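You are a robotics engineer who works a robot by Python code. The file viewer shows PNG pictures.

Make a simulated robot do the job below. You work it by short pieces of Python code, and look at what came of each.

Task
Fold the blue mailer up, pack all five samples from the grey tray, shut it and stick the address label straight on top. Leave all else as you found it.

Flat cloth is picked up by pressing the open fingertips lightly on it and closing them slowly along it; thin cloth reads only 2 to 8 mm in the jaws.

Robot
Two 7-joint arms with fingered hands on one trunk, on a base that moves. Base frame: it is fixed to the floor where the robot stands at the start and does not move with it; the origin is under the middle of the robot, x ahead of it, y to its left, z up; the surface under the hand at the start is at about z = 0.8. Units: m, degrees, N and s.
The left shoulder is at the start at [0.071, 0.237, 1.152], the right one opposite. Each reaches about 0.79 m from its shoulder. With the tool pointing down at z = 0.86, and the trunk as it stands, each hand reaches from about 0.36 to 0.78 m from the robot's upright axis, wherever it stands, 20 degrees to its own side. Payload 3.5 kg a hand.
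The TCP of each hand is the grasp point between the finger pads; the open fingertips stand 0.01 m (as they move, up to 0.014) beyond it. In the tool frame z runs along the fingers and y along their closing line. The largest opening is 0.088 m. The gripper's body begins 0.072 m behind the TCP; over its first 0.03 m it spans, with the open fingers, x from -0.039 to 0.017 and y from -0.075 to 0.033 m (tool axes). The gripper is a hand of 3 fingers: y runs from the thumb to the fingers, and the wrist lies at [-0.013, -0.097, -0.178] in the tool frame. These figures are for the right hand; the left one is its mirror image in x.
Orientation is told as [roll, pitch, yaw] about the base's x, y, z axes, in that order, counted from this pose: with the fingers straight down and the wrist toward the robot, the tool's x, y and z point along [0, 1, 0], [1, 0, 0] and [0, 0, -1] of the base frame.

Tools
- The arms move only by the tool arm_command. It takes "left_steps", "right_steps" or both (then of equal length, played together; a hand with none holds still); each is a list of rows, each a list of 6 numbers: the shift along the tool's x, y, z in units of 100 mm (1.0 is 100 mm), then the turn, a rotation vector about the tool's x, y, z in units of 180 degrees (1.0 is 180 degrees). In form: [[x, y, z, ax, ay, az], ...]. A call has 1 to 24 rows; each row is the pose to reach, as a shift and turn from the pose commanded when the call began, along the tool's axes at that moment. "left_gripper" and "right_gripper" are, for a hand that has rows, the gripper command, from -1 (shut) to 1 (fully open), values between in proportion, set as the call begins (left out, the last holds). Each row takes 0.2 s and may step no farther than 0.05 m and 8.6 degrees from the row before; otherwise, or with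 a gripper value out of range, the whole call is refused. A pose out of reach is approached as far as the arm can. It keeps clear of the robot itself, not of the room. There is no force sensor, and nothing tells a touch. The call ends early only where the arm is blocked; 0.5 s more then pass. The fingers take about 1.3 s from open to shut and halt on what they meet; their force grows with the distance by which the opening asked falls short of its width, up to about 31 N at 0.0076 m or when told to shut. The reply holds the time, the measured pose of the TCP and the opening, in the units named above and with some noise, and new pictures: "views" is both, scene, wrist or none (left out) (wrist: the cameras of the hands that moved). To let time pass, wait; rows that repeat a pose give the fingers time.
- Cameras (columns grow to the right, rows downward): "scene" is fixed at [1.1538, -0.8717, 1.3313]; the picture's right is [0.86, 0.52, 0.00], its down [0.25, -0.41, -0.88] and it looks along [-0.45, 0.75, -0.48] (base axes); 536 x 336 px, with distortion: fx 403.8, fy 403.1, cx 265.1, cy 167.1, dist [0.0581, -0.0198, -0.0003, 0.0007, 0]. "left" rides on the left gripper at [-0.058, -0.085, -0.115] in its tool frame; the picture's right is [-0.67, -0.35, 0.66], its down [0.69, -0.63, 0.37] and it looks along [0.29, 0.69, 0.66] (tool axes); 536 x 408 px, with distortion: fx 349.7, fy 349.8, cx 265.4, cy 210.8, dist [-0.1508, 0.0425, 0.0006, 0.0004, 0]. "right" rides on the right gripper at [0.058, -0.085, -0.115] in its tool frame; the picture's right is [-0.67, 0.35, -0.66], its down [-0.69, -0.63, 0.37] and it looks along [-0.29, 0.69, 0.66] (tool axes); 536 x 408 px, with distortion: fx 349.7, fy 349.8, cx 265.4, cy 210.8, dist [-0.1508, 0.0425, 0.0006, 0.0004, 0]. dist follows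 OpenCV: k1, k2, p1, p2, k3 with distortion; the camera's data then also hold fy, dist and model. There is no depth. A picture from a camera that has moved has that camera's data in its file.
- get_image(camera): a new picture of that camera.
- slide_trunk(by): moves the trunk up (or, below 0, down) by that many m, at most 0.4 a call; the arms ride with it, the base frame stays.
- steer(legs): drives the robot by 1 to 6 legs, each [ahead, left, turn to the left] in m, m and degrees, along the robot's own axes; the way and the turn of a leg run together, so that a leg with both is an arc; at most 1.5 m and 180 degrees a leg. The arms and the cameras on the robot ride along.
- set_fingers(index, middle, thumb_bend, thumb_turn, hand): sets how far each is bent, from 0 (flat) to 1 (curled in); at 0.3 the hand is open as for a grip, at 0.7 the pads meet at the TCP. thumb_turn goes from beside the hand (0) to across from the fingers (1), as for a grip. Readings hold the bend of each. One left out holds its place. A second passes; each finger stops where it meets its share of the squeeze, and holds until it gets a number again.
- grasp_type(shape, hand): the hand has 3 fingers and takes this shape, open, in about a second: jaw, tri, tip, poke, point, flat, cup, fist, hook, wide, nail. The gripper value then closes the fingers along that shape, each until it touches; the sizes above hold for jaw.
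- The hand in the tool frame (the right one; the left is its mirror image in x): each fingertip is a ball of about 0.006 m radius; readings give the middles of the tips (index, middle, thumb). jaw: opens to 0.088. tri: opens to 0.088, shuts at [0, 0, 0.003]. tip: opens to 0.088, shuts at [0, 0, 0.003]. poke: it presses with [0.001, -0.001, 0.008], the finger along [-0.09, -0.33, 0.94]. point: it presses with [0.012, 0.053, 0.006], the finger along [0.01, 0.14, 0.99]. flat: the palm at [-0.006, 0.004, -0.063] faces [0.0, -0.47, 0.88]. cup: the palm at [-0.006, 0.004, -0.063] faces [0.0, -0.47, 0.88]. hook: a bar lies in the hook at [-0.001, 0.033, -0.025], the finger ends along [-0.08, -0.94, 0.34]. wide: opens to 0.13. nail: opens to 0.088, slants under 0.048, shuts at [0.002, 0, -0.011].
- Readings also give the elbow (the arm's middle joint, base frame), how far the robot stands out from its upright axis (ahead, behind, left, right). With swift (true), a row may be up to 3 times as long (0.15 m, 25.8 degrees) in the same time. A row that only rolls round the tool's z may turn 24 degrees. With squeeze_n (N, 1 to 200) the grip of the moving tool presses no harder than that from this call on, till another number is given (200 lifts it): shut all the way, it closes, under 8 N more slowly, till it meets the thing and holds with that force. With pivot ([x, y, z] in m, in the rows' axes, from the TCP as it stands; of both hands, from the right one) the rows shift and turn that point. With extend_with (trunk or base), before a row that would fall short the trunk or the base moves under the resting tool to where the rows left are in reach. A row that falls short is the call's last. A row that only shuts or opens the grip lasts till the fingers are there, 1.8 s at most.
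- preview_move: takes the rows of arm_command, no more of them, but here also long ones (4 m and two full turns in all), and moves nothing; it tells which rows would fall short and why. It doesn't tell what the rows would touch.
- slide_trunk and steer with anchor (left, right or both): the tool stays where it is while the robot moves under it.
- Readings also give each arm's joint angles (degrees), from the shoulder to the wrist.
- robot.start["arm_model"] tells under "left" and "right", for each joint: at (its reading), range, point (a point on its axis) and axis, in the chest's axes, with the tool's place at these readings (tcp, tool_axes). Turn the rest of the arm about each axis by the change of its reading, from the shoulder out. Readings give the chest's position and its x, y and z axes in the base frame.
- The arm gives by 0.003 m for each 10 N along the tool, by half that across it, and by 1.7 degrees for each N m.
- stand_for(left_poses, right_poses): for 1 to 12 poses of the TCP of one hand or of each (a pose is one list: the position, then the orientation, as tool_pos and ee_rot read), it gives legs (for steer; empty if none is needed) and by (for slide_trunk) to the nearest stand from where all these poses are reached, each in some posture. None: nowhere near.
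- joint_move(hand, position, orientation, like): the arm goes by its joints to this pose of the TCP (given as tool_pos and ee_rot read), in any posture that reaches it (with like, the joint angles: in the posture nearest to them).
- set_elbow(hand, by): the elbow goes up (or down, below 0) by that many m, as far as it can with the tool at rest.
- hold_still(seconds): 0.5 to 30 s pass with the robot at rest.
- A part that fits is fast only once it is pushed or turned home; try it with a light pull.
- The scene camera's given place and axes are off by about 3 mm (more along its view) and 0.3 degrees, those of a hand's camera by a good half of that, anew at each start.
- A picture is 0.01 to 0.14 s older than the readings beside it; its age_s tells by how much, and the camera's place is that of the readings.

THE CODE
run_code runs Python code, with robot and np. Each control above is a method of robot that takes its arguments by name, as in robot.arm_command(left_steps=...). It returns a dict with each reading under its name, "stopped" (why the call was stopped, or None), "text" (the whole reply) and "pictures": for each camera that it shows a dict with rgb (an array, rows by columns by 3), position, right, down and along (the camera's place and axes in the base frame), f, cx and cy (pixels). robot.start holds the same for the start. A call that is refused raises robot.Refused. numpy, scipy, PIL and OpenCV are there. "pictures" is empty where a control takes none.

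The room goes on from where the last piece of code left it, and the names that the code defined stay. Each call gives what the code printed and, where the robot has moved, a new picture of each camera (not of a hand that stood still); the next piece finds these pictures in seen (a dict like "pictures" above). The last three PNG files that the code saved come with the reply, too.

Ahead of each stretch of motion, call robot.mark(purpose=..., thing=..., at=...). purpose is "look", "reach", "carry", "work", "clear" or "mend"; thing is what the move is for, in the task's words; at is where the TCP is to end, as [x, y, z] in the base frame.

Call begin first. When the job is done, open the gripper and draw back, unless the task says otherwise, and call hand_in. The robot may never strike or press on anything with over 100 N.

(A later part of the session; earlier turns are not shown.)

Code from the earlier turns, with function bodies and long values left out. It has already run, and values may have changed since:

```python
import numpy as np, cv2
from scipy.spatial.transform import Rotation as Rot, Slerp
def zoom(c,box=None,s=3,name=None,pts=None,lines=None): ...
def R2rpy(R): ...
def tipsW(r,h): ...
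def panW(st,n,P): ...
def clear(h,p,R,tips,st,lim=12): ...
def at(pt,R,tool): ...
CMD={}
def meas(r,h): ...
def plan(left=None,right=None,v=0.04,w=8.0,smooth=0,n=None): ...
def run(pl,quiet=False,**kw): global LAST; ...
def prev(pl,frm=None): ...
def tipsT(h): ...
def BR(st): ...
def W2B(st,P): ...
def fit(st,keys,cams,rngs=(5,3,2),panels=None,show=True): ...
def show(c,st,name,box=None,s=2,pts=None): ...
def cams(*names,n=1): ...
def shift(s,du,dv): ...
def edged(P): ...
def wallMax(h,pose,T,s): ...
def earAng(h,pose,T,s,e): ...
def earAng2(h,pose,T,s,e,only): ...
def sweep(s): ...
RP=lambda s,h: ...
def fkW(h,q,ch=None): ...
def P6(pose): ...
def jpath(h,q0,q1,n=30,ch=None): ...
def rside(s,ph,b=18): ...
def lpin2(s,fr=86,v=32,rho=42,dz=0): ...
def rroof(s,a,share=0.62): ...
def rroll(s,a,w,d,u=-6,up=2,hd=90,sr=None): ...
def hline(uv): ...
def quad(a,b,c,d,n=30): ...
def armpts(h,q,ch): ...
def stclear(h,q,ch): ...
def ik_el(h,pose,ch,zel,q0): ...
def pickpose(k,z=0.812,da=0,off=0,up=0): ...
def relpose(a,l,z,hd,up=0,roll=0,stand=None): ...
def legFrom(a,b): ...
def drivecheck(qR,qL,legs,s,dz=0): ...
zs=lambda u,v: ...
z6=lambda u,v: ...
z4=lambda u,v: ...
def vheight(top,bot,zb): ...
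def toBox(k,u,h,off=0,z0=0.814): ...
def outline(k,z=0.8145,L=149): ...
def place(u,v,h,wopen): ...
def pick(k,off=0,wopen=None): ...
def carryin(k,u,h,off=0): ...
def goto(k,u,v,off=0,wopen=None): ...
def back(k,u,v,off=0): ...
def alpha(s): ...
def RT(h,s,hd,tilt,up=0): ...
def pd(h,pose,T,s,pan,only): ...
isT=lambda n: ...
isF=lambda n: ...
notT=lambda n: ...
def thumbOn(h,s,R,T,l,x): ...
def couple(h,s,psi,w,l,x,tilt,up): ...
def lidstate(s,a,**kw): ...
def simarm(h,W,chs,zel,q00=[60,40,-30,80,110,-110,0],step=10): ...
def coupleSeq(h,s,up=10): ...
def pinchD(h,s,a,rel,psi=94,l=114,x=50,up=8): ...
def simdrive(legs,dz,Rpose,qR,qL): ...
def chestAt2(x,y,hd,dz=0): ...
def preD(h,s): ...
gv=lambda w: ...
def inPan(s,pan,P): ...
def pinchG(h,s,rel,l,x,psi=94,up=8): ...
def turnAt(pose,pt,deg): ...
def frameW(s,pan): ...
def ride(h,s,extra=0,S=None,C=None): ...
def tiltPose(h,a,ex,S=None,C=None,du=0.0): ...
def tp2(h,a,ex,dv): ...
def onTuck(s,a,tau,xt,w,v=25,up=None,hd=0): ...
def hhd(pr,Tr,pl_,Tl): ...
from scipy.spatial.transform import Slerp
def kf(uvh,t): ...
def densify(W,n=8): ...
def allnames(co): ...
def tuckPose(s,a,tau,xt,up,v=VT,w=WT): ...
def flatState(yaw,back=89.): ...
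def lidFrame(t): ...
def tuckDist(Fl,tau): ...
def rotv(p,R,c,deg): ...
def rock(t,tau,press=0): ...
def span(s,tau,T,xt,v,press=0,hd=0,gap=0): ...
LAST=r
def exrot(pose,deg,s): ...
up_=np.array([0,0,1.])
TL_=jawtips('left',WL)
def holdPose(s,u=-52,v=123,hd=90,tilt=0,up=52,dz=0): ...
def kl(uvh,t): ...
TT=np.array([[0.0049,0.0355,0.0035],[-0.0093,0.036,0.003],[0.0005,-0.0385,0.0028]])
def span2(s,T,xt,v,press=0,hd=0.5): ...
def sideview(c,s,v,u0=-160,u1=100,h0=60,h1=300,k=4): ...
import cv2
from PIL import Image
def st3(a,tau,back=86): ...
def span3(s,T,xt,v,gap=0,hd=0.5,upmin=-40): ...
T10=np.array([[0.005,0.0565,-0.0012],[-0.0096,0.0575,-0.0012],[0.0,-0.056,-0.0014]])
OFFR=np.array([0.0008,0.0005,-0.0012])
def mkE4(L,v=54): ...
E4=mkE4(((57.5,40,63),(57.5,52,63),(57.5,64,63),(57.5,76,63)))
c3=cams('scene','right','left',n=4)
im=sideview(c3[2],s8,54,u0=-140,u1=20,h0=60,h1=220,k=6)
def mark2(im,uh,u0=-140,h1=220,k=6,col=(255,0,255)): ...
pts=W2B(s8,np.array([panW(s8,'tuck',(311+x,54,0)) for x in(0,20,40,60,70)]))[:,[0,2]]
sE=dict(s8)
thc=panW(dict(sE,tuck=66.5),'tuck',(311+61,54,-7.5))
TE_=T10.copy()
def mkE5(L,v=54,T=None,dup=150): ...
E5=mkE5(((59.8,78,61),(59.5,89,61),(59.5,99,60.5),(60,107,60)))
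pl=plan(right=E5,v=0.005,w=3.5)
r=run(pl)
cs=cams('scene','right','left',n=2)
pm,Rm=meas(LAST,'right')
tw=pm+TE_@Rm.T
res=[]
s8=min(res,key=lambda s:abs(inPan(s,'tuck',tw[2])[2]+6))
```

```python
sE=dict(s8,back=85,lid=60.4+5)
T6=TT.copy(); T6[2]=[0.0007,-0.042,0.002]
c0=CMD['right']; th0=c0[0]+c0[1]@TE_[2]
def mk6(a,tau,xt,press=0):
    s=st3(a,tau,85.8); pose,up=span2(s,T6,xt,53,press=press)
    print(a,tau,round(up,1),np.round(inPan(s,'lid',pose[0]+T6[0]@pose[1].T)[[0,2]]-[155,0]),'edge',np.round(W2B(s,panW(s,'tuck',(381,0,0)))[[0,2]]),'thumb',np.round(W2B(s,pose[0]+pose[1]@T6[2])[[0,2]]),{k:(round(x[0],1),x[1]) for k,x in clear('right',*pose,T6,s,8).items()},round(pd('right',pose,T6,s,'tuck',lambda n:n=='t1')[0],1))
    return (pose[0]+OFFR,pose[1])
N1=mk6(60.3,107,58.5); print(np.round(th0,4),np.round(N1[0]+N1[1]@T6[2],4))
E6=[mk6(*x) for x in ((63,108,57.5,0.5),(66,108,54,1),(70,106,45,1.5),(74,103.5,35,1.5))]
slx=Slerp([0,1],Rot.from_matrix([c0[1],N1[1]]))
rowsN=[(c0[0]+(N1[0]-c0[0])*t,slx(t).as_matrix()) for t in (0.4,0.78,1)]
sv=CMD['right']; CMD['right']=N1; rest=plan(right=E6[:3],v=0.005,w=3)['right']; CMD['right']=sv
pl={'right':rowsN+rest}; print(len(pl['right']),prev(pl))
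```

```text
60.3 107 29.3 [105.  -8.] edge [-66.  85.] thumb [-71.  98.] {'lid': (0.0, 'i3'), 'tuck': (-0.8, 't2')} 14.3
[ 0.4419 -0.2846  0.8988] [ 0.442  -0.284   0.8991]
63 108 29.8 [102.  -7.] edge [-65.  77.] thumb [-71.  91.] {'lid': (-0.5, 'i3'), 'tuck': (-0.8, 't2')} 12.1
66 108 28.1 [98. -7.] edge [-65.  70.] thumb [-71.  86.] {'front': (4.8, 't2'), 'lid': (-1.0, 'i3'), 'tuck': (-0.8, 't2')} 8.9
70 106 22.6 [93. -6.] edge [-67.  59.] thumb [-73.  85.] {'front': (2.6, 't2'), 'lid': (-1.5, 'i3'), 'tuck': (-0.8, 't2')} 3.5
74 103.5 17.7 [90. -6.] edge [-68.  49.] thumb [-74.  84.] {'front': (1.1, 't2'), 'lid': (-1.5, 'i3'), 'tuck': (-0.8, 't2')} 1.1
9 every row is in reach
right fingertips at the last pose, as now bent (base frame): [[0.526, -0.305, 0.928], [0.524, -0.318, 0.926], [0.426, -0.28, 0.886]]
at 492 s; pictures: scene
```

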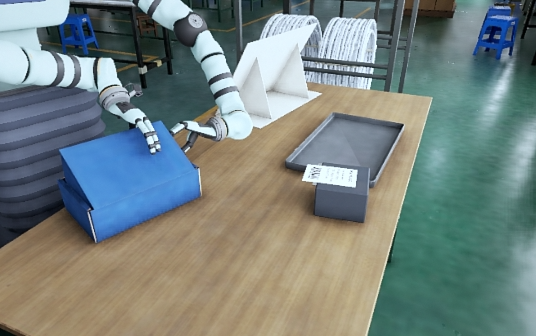

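```python
sv=CMD['right']; CMD['right']=N1; rest=plan(right=E6[:2],v=0.004,w=3)['right']; CMD['right']=sv
pl={'right':rowsN+rest}
robot.mark(purpose='work',thing='tuck flap of the mailer lid',at=list(E6[1][0]))
r=run(pl,right_gripper=2*0.06/0.13-1)
print(len(pl['right']),r['right_bend'],np.round(tipsT('right'),4).tolist(),r['left_tool_pos'])
cs=cams('scene','right','left',n=2)
pm,Rm=meas(LAST,'right'); tw=pm+T6@Rm.T
res=[]
for a,tau in ((66,105),(68,100)):
    s8=fit(st3(a,tau),['x','y','z','yaw','back','lid','tuck'],cs,(8,5,3,2)); res.append(s8)
    print('  ',round(alpha(s8),1),'thumb on tuck',np.round(inPan(s8,'tuck',tw[2])-[311,0,0],1),'fingers on lid',np.round(inPan(s8,'lid',tw[:2])-[155,0,0],1).tolist(),np.round(W2B(s8,panW(s8,'tuck',(381,0,0)))[[0,2]]))
s8=res[0]
for i,c in enumerate(cs): show(c,s8,'v%d.png'%i,(20,40,300,280) if i==0 else None,3 if i==0 else 2)
```

```text
> right joints allow a turn about the tool's z of: [20.0, -140.0]
right t 493.6 [ 0.4744 -0.2955  0.9129] [ -0.3 -28.6 -16.1] err mm [-2.2 -0.7  3.6] deg 0.6 w 0.0794 q [  50   -3  -94   84   30 -126  152]
7 [0.42, 0.42, 0.38, 0.98] [[0.0049, 0.0362, 0.0029], [-0.009, 0.0365, 0.0034], [-0.0003, -0.0504, -0.0003]] [0.4854, -0.2114, 0.8723]
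{'x': (0.4957, 0.4), 'y': (-0.3578, 0.4), 'z': (0.006, 0.9), 'yaw': (-16.8, 0.1), 'back': (79.8, 1.5), 'lid': (77.7, 1.7), 'tuck': (87.2, 2.2)} n 146 med 0.58
   67.6 thumb on tuck [55.9 53.7  1.4] fingers on lid [[107.5, 58.7, -3.4], [107.5, 44.5, -4.2]] [-82.  71.]
{'x': (0.4958, 0.4), 'y': (-0.358, 0.5), 'z': (0.0059, 1.0), 'yaw': (-16.8, 0.1), 'back': (79.4, 1.5), 'lid': (78.0, 1.6), 'tuck': (86.0, 2.0)} n 137 med 0.59
   67.5 thumb on tuck [56.1 53.9  2. ] fingers on lid [[108.1, 58.9, -3.3], [108.1, 44.7, -4.1]] [-82.  72.]
at 494 s; pictures: scene, right, v0.png, v1.png, v2.png
```

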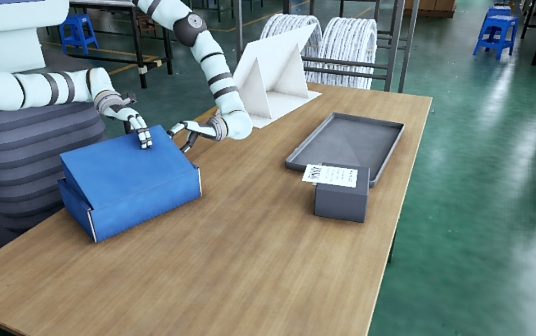

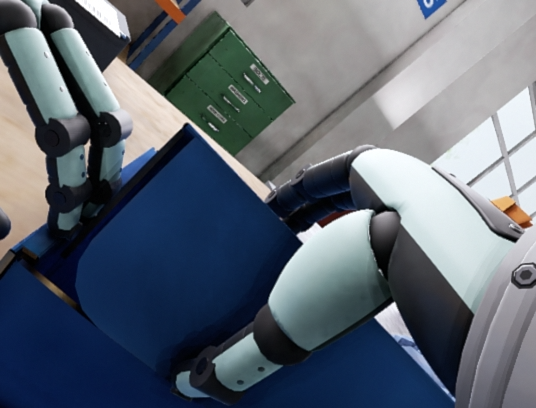

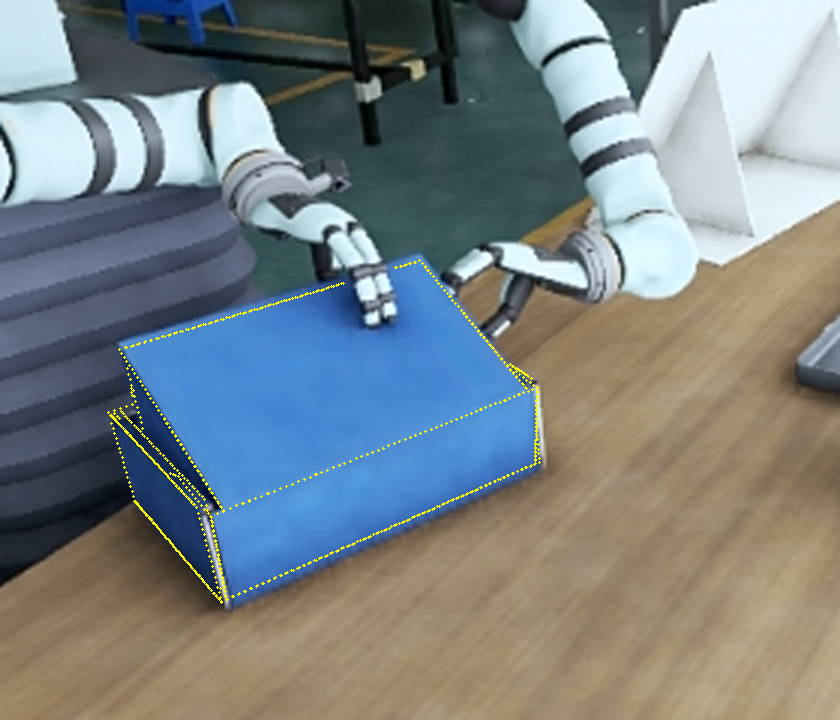

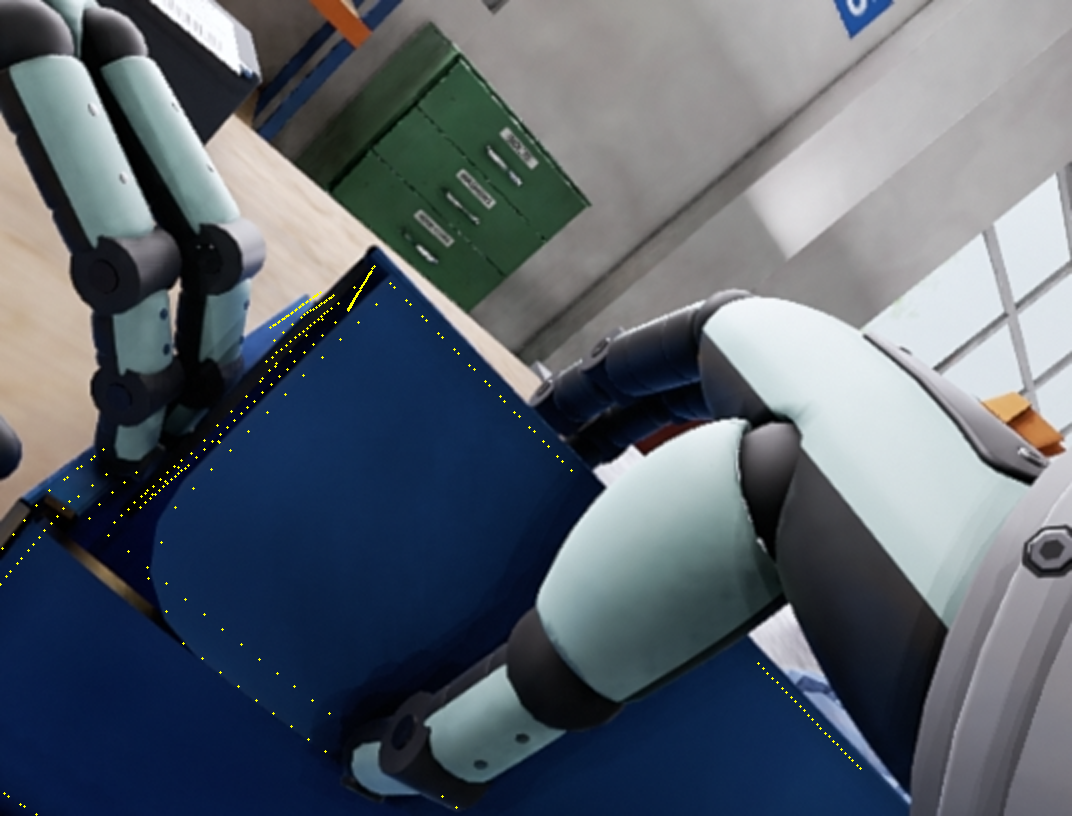

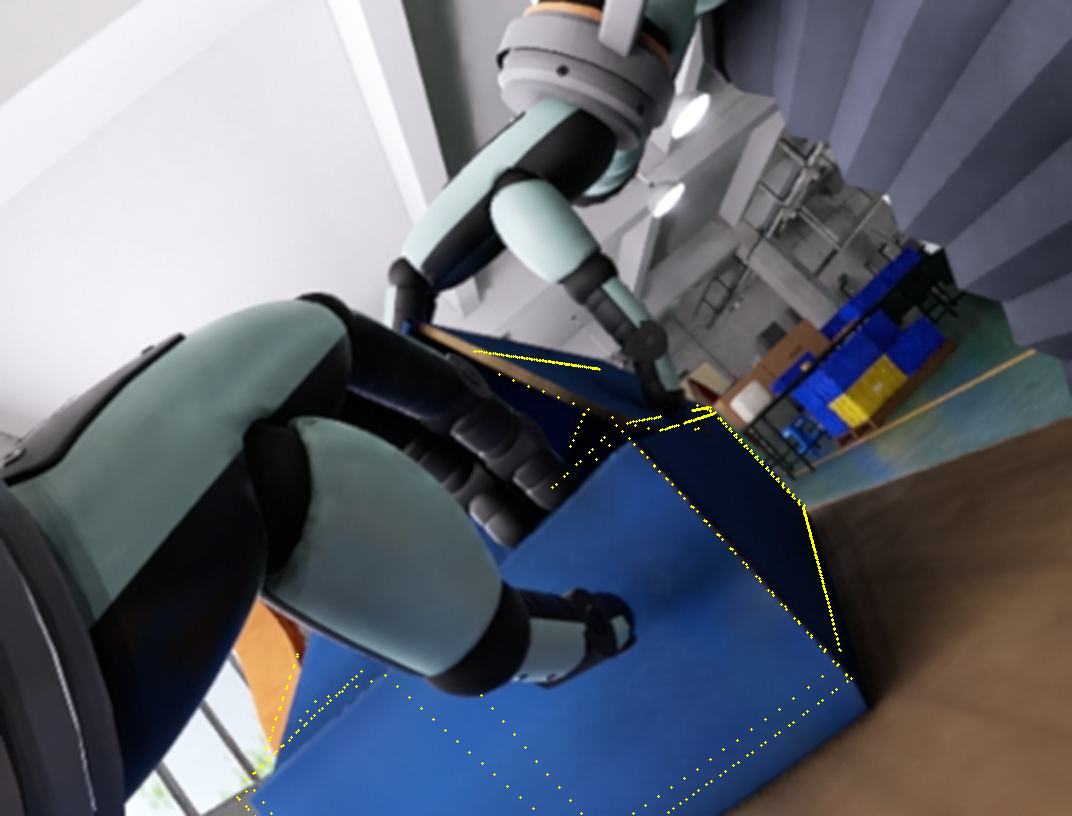

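```python
c3=cams('scene','right','left',n=5)
def gam(c,g=0.5):
    d=dict(c); d['rgb']=(255*(np.clip(c['rgb'],0,255)/255.)**g).astype(np.uint8); return d
zoom(gam(c3[1]),(0,230,220,408),5,'z0.png')
zoom(gam(c3[2]),(270,150,390,250),9,'z1.png')
zoom(gam(c3[0],0.8),(45,140,125,225),11,'z2.png')
print(LAST['right_bend'],LAST['right_fingertips'],LAST['right_grip_width'])
```

```text
[0.42, 0.42, 0.38, 0.98] [[0.0049, 0.0362, 0.0029], [-0.009, 0.0365, 0.0034], [-0.0003, -0.0504, -0.0003]] 0.0794
at 494 s; pictures: z0.png, z1.png, z2.png
```

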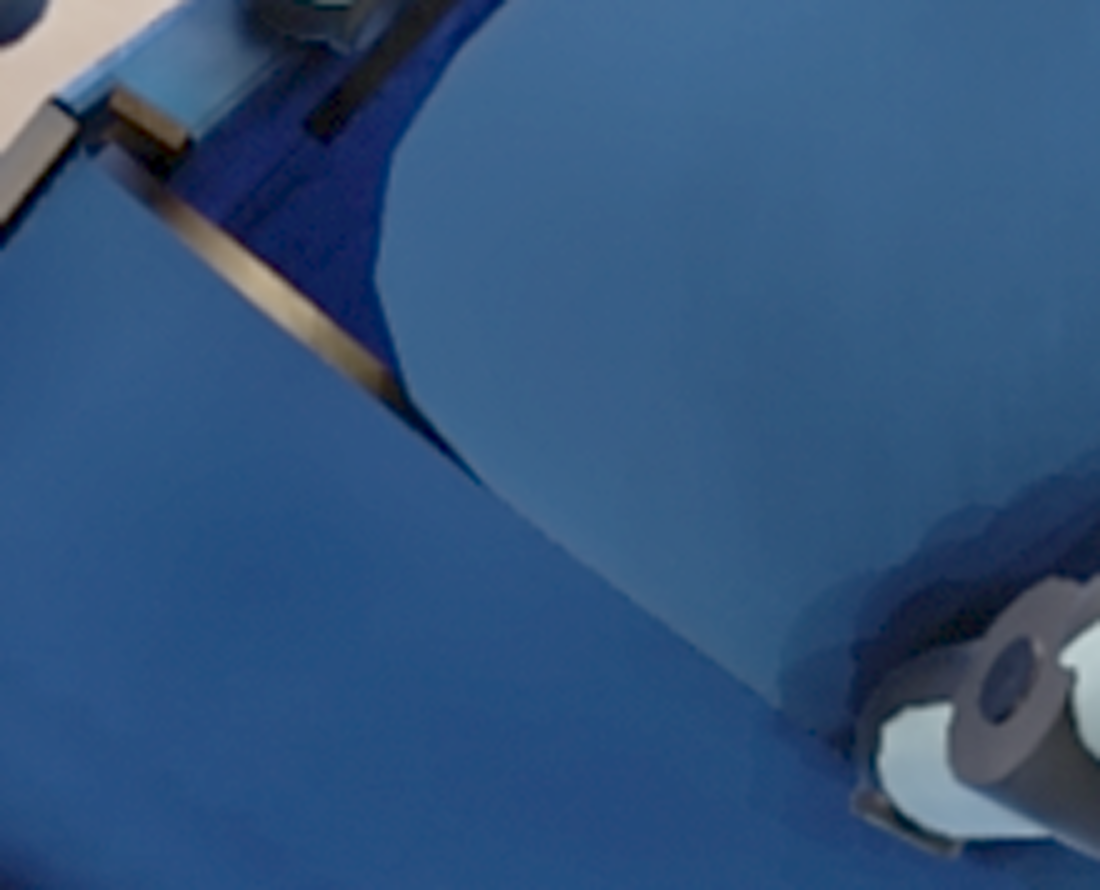

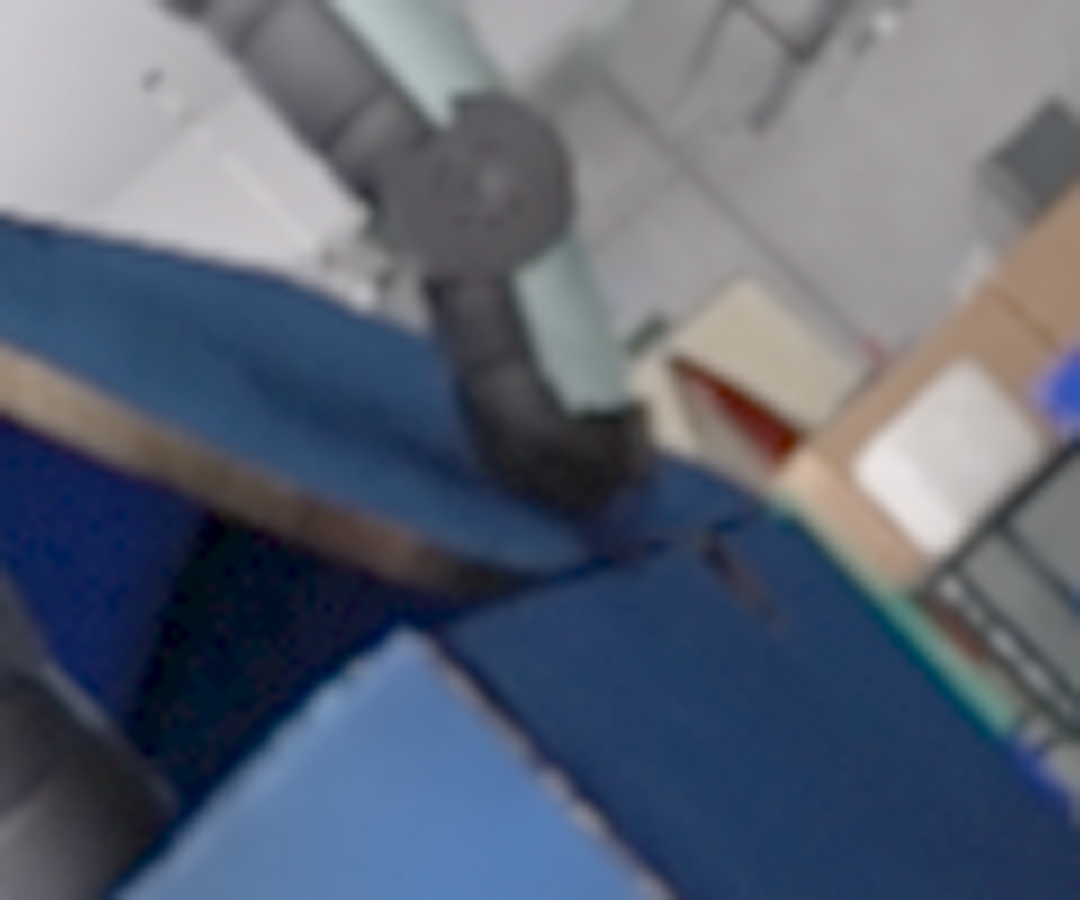

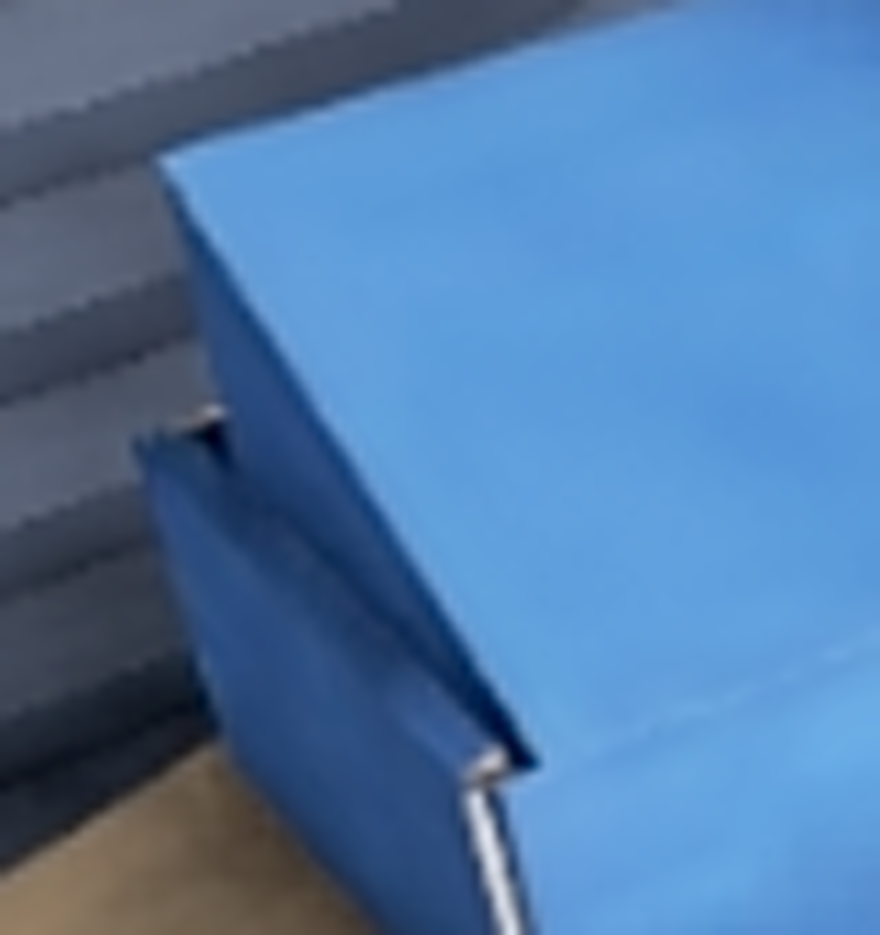

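```python
uB=BR(sE)@np.array([1.,0,0]); c0=CMD['right']
way=[(c0[0]+0.007*up_+0.001*uB,c0[1]),(c0[0]+0.008*up_+0.012*uB,c0[1])]
robot.mark(purpose='mend',thing='tuck flap of the mailer lid',at=list(way[-1][0]))
r=run(plan(right=way,v=0.004))
print(r['right_bend'],np.round(tipsT('right'),4).tolist(),r['left_tool_pos'])
cs=cams('scene','right','left',n=3)
tw=np.array(tipsW(LAST,'right'))
sB0=dict(sE,x=0.494,y=-0.357,z=0.001,yaw=-16.75)
res=[]
for a,tau in ((63,104),(63,110)):
    s8=fit(dict(sB0,back=84,lid=a+6,tuck=tau),['back','lid','tuck'],cs,(8,5,3,2)); res.append(s8)
    print('  ',round(alpha(s8),1),'thumb on tuck',np.round(inPan(s8,'tuck',tw[2])-[311,0,0],1),'fingers on lid',np.round(inPan(s8,'lid',tw[:2])-[155,0,0],1).tolist(),np.round(W2B(s8,panW(s8,'tuck',(381,0,0)))[[0,2]]))
s8=res[0]
show(gam(cs[1],0.6),s8,'v1.png',(0,100,330,408),3); show(gam(cs[2],0.6),s8,'v2.png',(180,100,400,280),5)
```

```text
> right joints allow a turn about the tool's z of: [20.0, -140.0]
right t 495.2 [ 0.4862 -0.2987  0.9169] [ -0.3 -28.  -15.9] err mm [-1.8 -0.5 -0.4] deg 0.3 w 0.0643 q [  47   -2  -89   84   24 -123  145]
[0.47, 0.47, 0.34, 0.98] [[0.005, 0.0312, 0.004], [-0.0087, 0.0307, 0.0035], [0.0004, -0.0482, 0.0017]] [0.4859, -0.2117, 0.8723]
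{'back': (82.1, 1.3), 'lid': (70.3, 1.3), 'tuck': (106.2, 1.7)} n 138 med 0.84
   62.4 thumb on tuck [59.9 53.4 -5.6] fingers on lid [[97.9, 59.0, -5.1], [98.5, 45.3, -5.1]] [-63.  79.]
{'back': (82.1, 1.3), 'lid': (70.3, 1.3), 'tuck': (106.2, 1.7)} n 138 med 0.84
   62.4 thumb on tuck [59.9 53.4 -5.6] fingers on lid [[97.9, 59.0, -5.1], [98.5, 45.3, -5.1]] [-63.  79.]
at 496 s; pictures: scene, right, v1.png, v2.png
```

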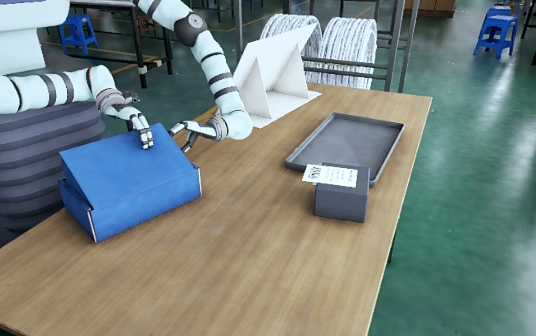

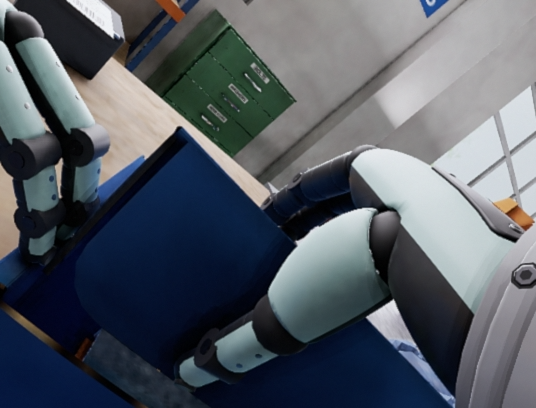

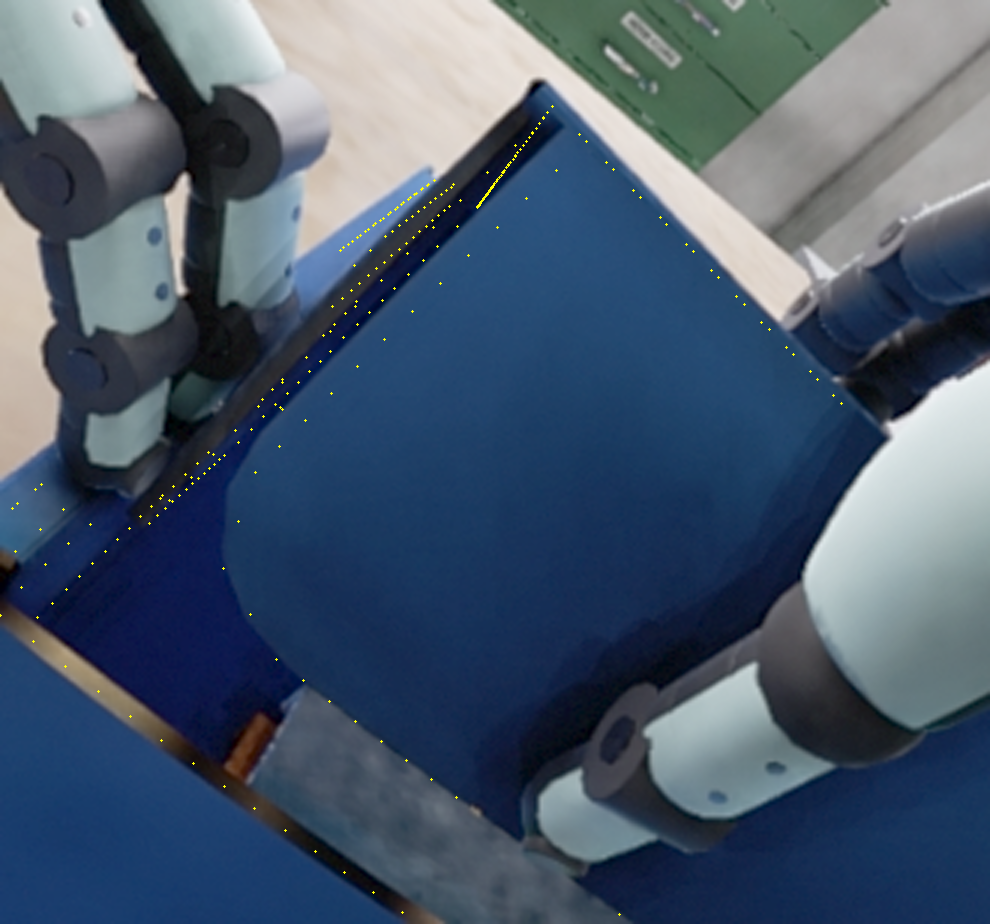

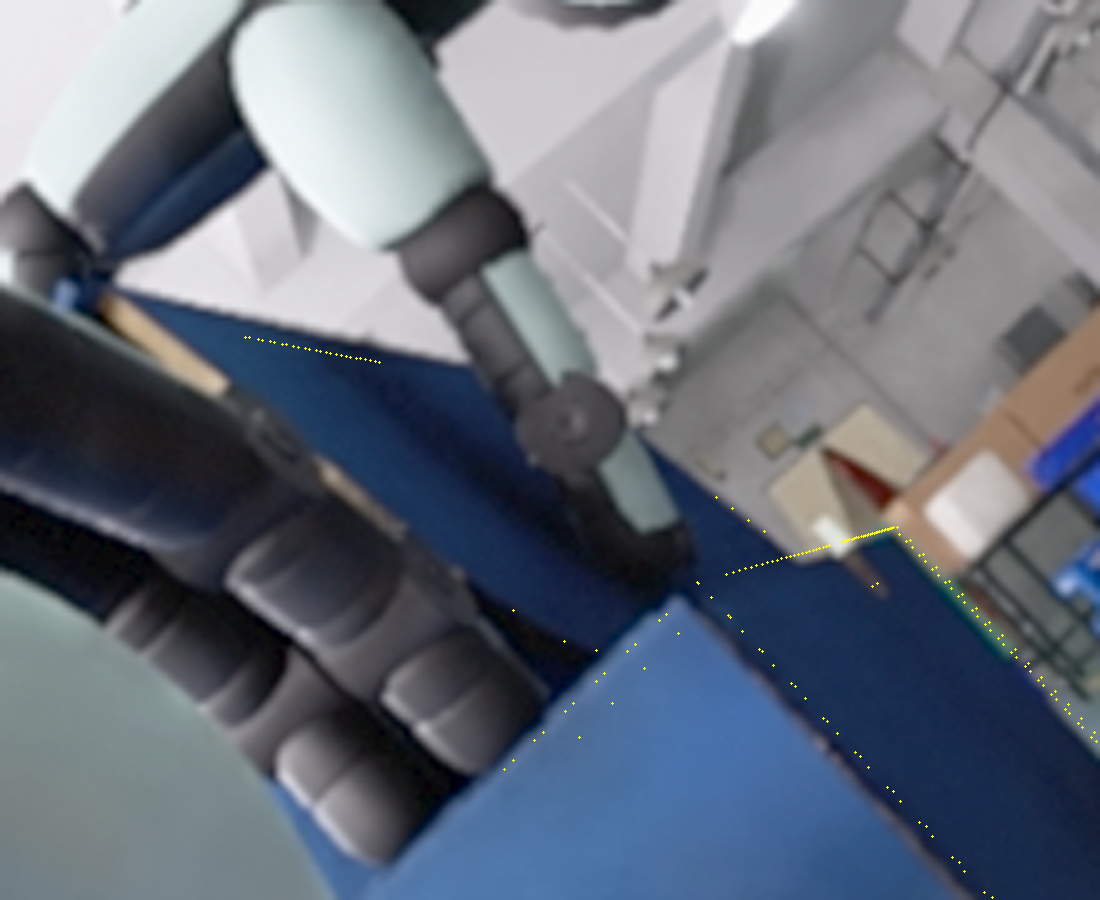

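```python
sC=dict(s8); a0=alpha(sC); c0=CMD['right']; TN=tipsT('right').copy()
Fm=inPan(sC,'lid',c0[0]+c0[1]@TN[:2].mean(0)); print(np.round(Fm-[155,0,0],1),a0)
upNow=28.0
def lidPress(a,up,back=82.1,dl=0,dv=0,press=0,S=None):
    s=dict(S or sC,back=back,lid=a+90-back)
    R=Rot.from_rotvec(-np.radians(up-upNow)*(BR(s)@np.array([0,1.,0]))).as_matrix()@c0[1]
    return at(panW(s,'lid',Fm+np.array([dl,dv,press])),R,TN[:2].mean(0)),s
E7=[]
for a,up in((a0,28),(66.5,28),(70,23),(74,16),(79,9),(84,3),(89,0)):
    pose,s=lidPress(a,up); E7.append(pose)
    th=W2B(s,pose[0]+pose[1]@TN[2]); cr=W2B(s,panW(s,'lid',(311,0,0)))
    print(a,up,'thumb',np.round(th[[0,2]]),'crease',np.round(cr[[0,2]]),np.round(R2rpy(pose[1]),1),{k:(round(x[0],1),x[1]) for k,x in clear('right',*pose,TN,dict(s,tuck=100-(a-66)*0.8),8).items()},hhd(pose,TN,CMD['left'],TL_))
```

```text
[97.  53.  -6.3] 62.39877568469538
62.39877568469538 28 thumb [-64.  90.] crease [-49. 148.] [  0.  -28.1 -16.2] {'lid': (-1.3, 'm3'), 'tuck': (-6.8, 't2')} (60, 't2', 'i3')
66.5 28 thumb [-68.  84.] crease [-54. 137.] [  0.  -28.1 -16.2] {'front': (5.6, 't2'), 'lid': (-1.2, 'm3'), 'tuck': (-6.8, 't2')} (60, 't2', 'i3')
70 23 thumb [-73.  85.] crease [-57. 129.] [  0.1 -23.1 -16.2] {'front': (2.7, 't2'), 'lid': (-1.3, 'i3'), 'tuck': (-2.6, 't2')} (61, 't2', 'i3')
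74 16 thumb [-79.  88.] crease [-61. 118.] [  0.1 -16.1 -16.2] {'front': (4.3, 't2'), 'lid': (-1.3, 'i3'), 'tuck': (3.0, 't2')} (63, 't2', 'i2')
79 9 thumb [-83.  90.] crease [-64. 105.] [  0.2  -9.1 -16.2] {'front': (5.9, 't2'), 'lid': (-1.4, 'i3'), 'tuck': (7.6, 't2')} (63, 'i3', 'm2')
84 3 thumb [-86.  89.] crease [-66.  92.] [  0.2  -3.1 -16.2] {'front': (6.5, 't2'), 'lid': (-1.4, 'i3')} (62, 'i3', 'm2')
89 0 thumb [-87.  85.] crease [-67.  78.] [  0.3  -0.1 -16.2] {'front': (3.2, 't2'), 'lid': (-1.4, 'i3')} (61, 't1', 'i2')
at 496 s; pictures: none, as the robot has not moved
```

```python
E7=[lidPress(a,up)[0] for a,up in((66.5,28),(70,22),(74,14),(79,6))]
robot.mark(purpose='work',thing='mailer lid',at=list(E7[-1][0]))
pl=plan(right=E7,v=0.006,w=4); print(len(pl['right']))
r=run(pl)
print(r['right_bend'],np.round(tipsT('right'),4).tolist(),r['left_tool_pos'])
cs=cams('scene','right','left',n=2)
tw=np.array(tipsW(LAST,'right'))
s8=fit(dict(sB0,back=83,lid=79+7,tuck=88),['x','y','yaw','back','lid','tuck'],cs,(8,5,3,2))
print('  ',round(alpha(s8),1),'fingers on lid',np.round(inPan(s8,'lid',tw[:2])-[155,0,0],1).tolist(),np.round(W2B(s8,tw[2])))
for i,c in enumerate(cs): show(gam(c,0.7) if i else c,s8,'v%d.png'%i,(20,40,300,280) if i==0 else None,3 if i==0 else 2)
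```

```text
8
  > right joints allow a turn about the tool's z of: [20.0, -140.0]
right t 497.6 [ 0.4738 -0.2936  0.9063] [  0.2  -6.7 -16.4] err mm [-1.7  0.8  3.1] deg 0.7 w 0.0605 q [  48    0  -80   87   40 -116  135]
[0.51, 0.49, 0.36, 0.98] [[0.0054, 0.0261, 0.0032], [-0.0091, 0.0301, 0.0031], [-0.0002, -0.0402, 0.0038]] [0.4858, -0.2114, 0.872]
{'x': (0.4954, 0.3), 'y': (-0.3579, 0.4), 'yaw': (-16.7, 0.1), 'back': (81.8, 1.5), 'lid': (94.3, 1.7), 'tuck': (78.9, 1.8)} n 135 med 0.27
   86.1 fingers on lid [[104.5, 60.9, -21.1], [100.5, 46.4, -21.9]] [-79.  55.  95.]
at 498 s; pictures: scene, right, v0.png, v1.png, v2.png
```

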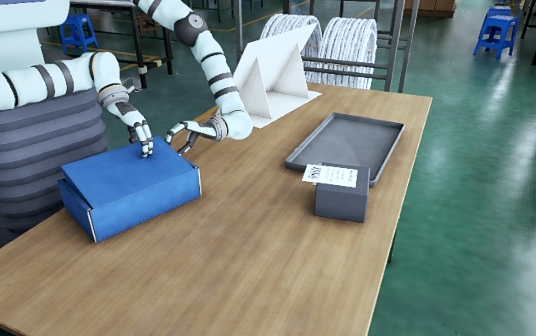

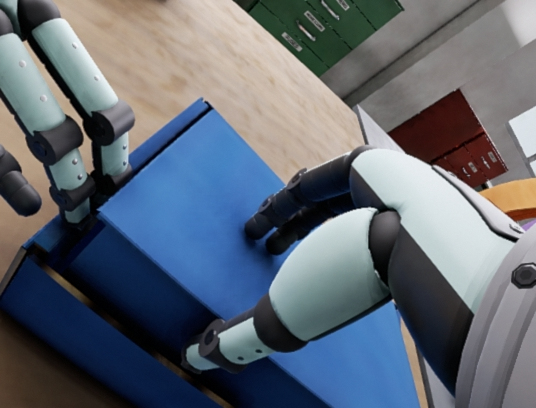

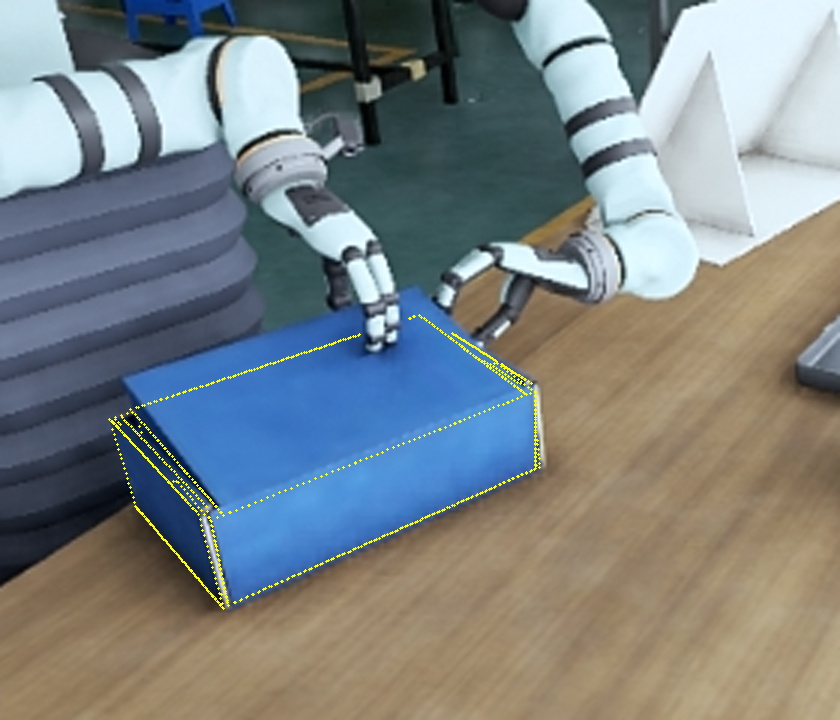

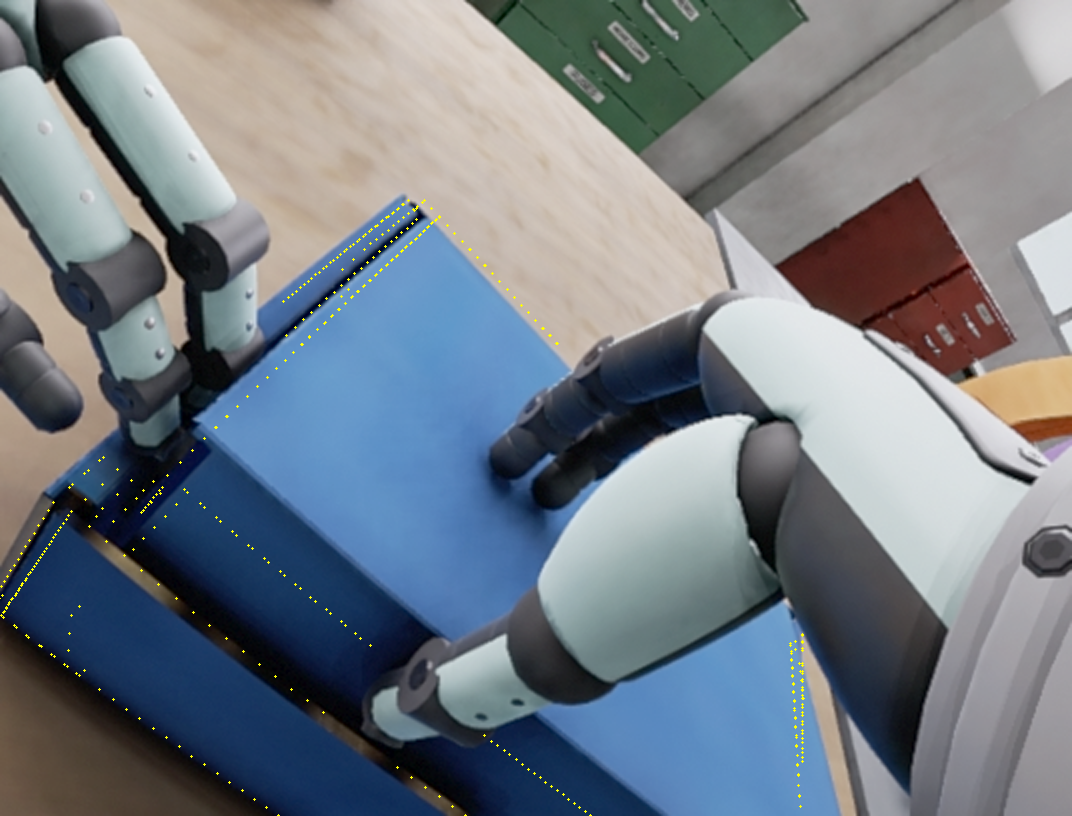

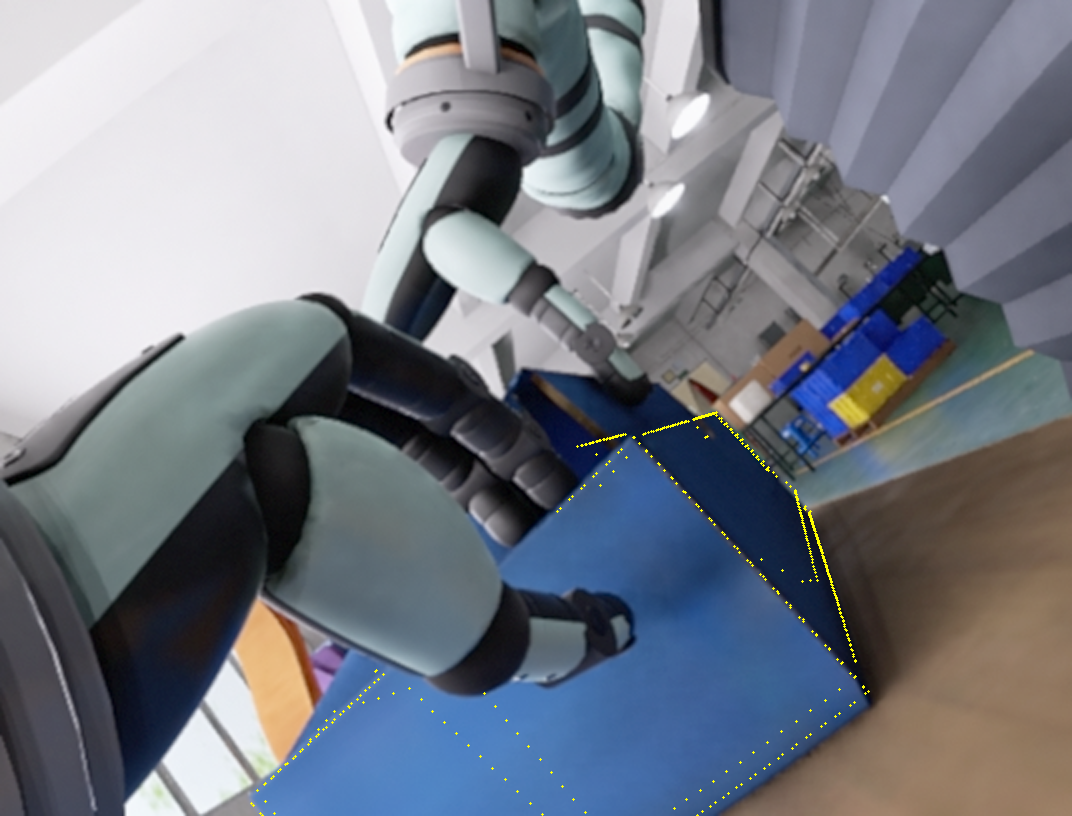

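```python
s8=fit(dict(sB0,back=83,lid=77.5+7,tuck=90),['back','lid','tuck'],cs,(5,3,2)); print(alpha(s8),np.round(inPan(s8,'lid',tw[:2])-[155,0,0],1).tolist())
TN=tipsT('right').copy(); c0=CMD['right']; upNow=6.0
Fm=np.array([155+100,54,-7.0])
E8=[]
for a,up,bk,pr in((83,1,84,1),(88,-5,87,2),(92,-8,90,3)):
    pose,s=lidPress(a,up,back=bk,press=pr,S=s8); E8.append(pose)
    print(a,np.round(W2B(s,pose[0]+TN@pose[1].T),1).tolist(),{k:(round(x[0],1),x[1]) for k,x in clear('right',*pose,TN,dict(s,tuck=88),8).items()})
print(np.round(W2B(s8,c0[0]+TN@c0[1].T),1).tolist())
robot.mark(purpose='work',thing='mailer lid',at=list(E8[-1][0]))
pl=plan(right=E8,v=0.006,w=4); print(len(pl['right']))
r=run(pl)
print(r['right_bend'],np.round(tipsT('right'),4).tolist(),r['left_tool_pos'])
cs=cams('scene','right','left',n=2)
tw=np.array(tipsW(LAST,'right'))
s8=fit(dict(sB0,back=85,lid=90+5,tuck=86),['x','y','yaw','back','lid'],cs,(6,4,2))
print('  ',round(alpha(s8),1),'fingers on lid',np.round(inPan(s8,'lid',tw[:2])-[155,0,0],1).tolist(),np.round(W2B(s8,tw),1).tolist())
zoom(cs[0],(40,110,220,255),6,'v0.png'); zoom(gam(cs[1],0.7),None,2,'v1.png'); zoom(gam(cs[2],0.7),None,2,'v2.png')
```

```text
{'back': (83.5, 1.1), 'lid': (87.7, 1.1), 'tuck': (86.7, 1.4)} n 126 med 0.73
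81.17938540487694 [[102.0, 60.5, -12.4], [98.1, 46.0, -13.5]]
83 [[-13.6, 61.2, 93.7], [-9.5, 46.8, 93.8], [-79.9, 55.0, 91.8]] {'lid': (-1.8, 'i3'), 'tuck': (3.1, 't2')}
88 [[-18.8, 61.2, 84.5], [-14.7, 46.8, 84.2], [-84.9, 55.0, 89.6]] {'front': (6.5, 't2'), 'lid': (-2.6, 'm3'), 'tuck': (6.5, 't2')}
92 [[-23.1, 61.2, 76.8], [-19.0, 46.8, 76.2], [-88.8, 55.0, 85.3]] {'front': (4.7, 't2'), 'lid': (-3.8, 'm3')}
[[-9.5, 60.2, 100.0], [-5.4, 45.8, 100.5], [-75.3, 54.0, 92.4]]
5
  > right joints allow a turn about the tool's z of: [20.0, -80.0]
right t 499.2 [ 0.4684 -0.2921  0.901 ] [  0.3   4.7 -16.4] err mm [ 4.8 -2.3 14.7] deg 3.3 w 0.0612 q [  48    0  -74   85   49 -113  128]
[0.4, 0.41, 0.43, 0.99] [[0.005, 0.0397, 0.0031], [-0.0099, 0.038, 0.0023], [-0.0003, -0.0375, 0.0028]] [0.4838, -0.2117, 0.8722]
{'x': (0.4947, 0.4), 'y': (-0.357, 0.3), 'yaw': (-16.8, 0.2), 'back': (72.6, 1.8), 'lid': (94.8, 4.8)} n 127 med 0.45
   77.4 fingers on lid [[108.1, 59.8, 4.3], [109.7, 44.9, 3.8]] [[-4.7, 59.8, 91.9], [-6.2, 44.9, 92.7], [-81.5, 53.9, 98.5]]
at 499 s; pictures: scene, right, v0.png, v1.png, v2.png
```

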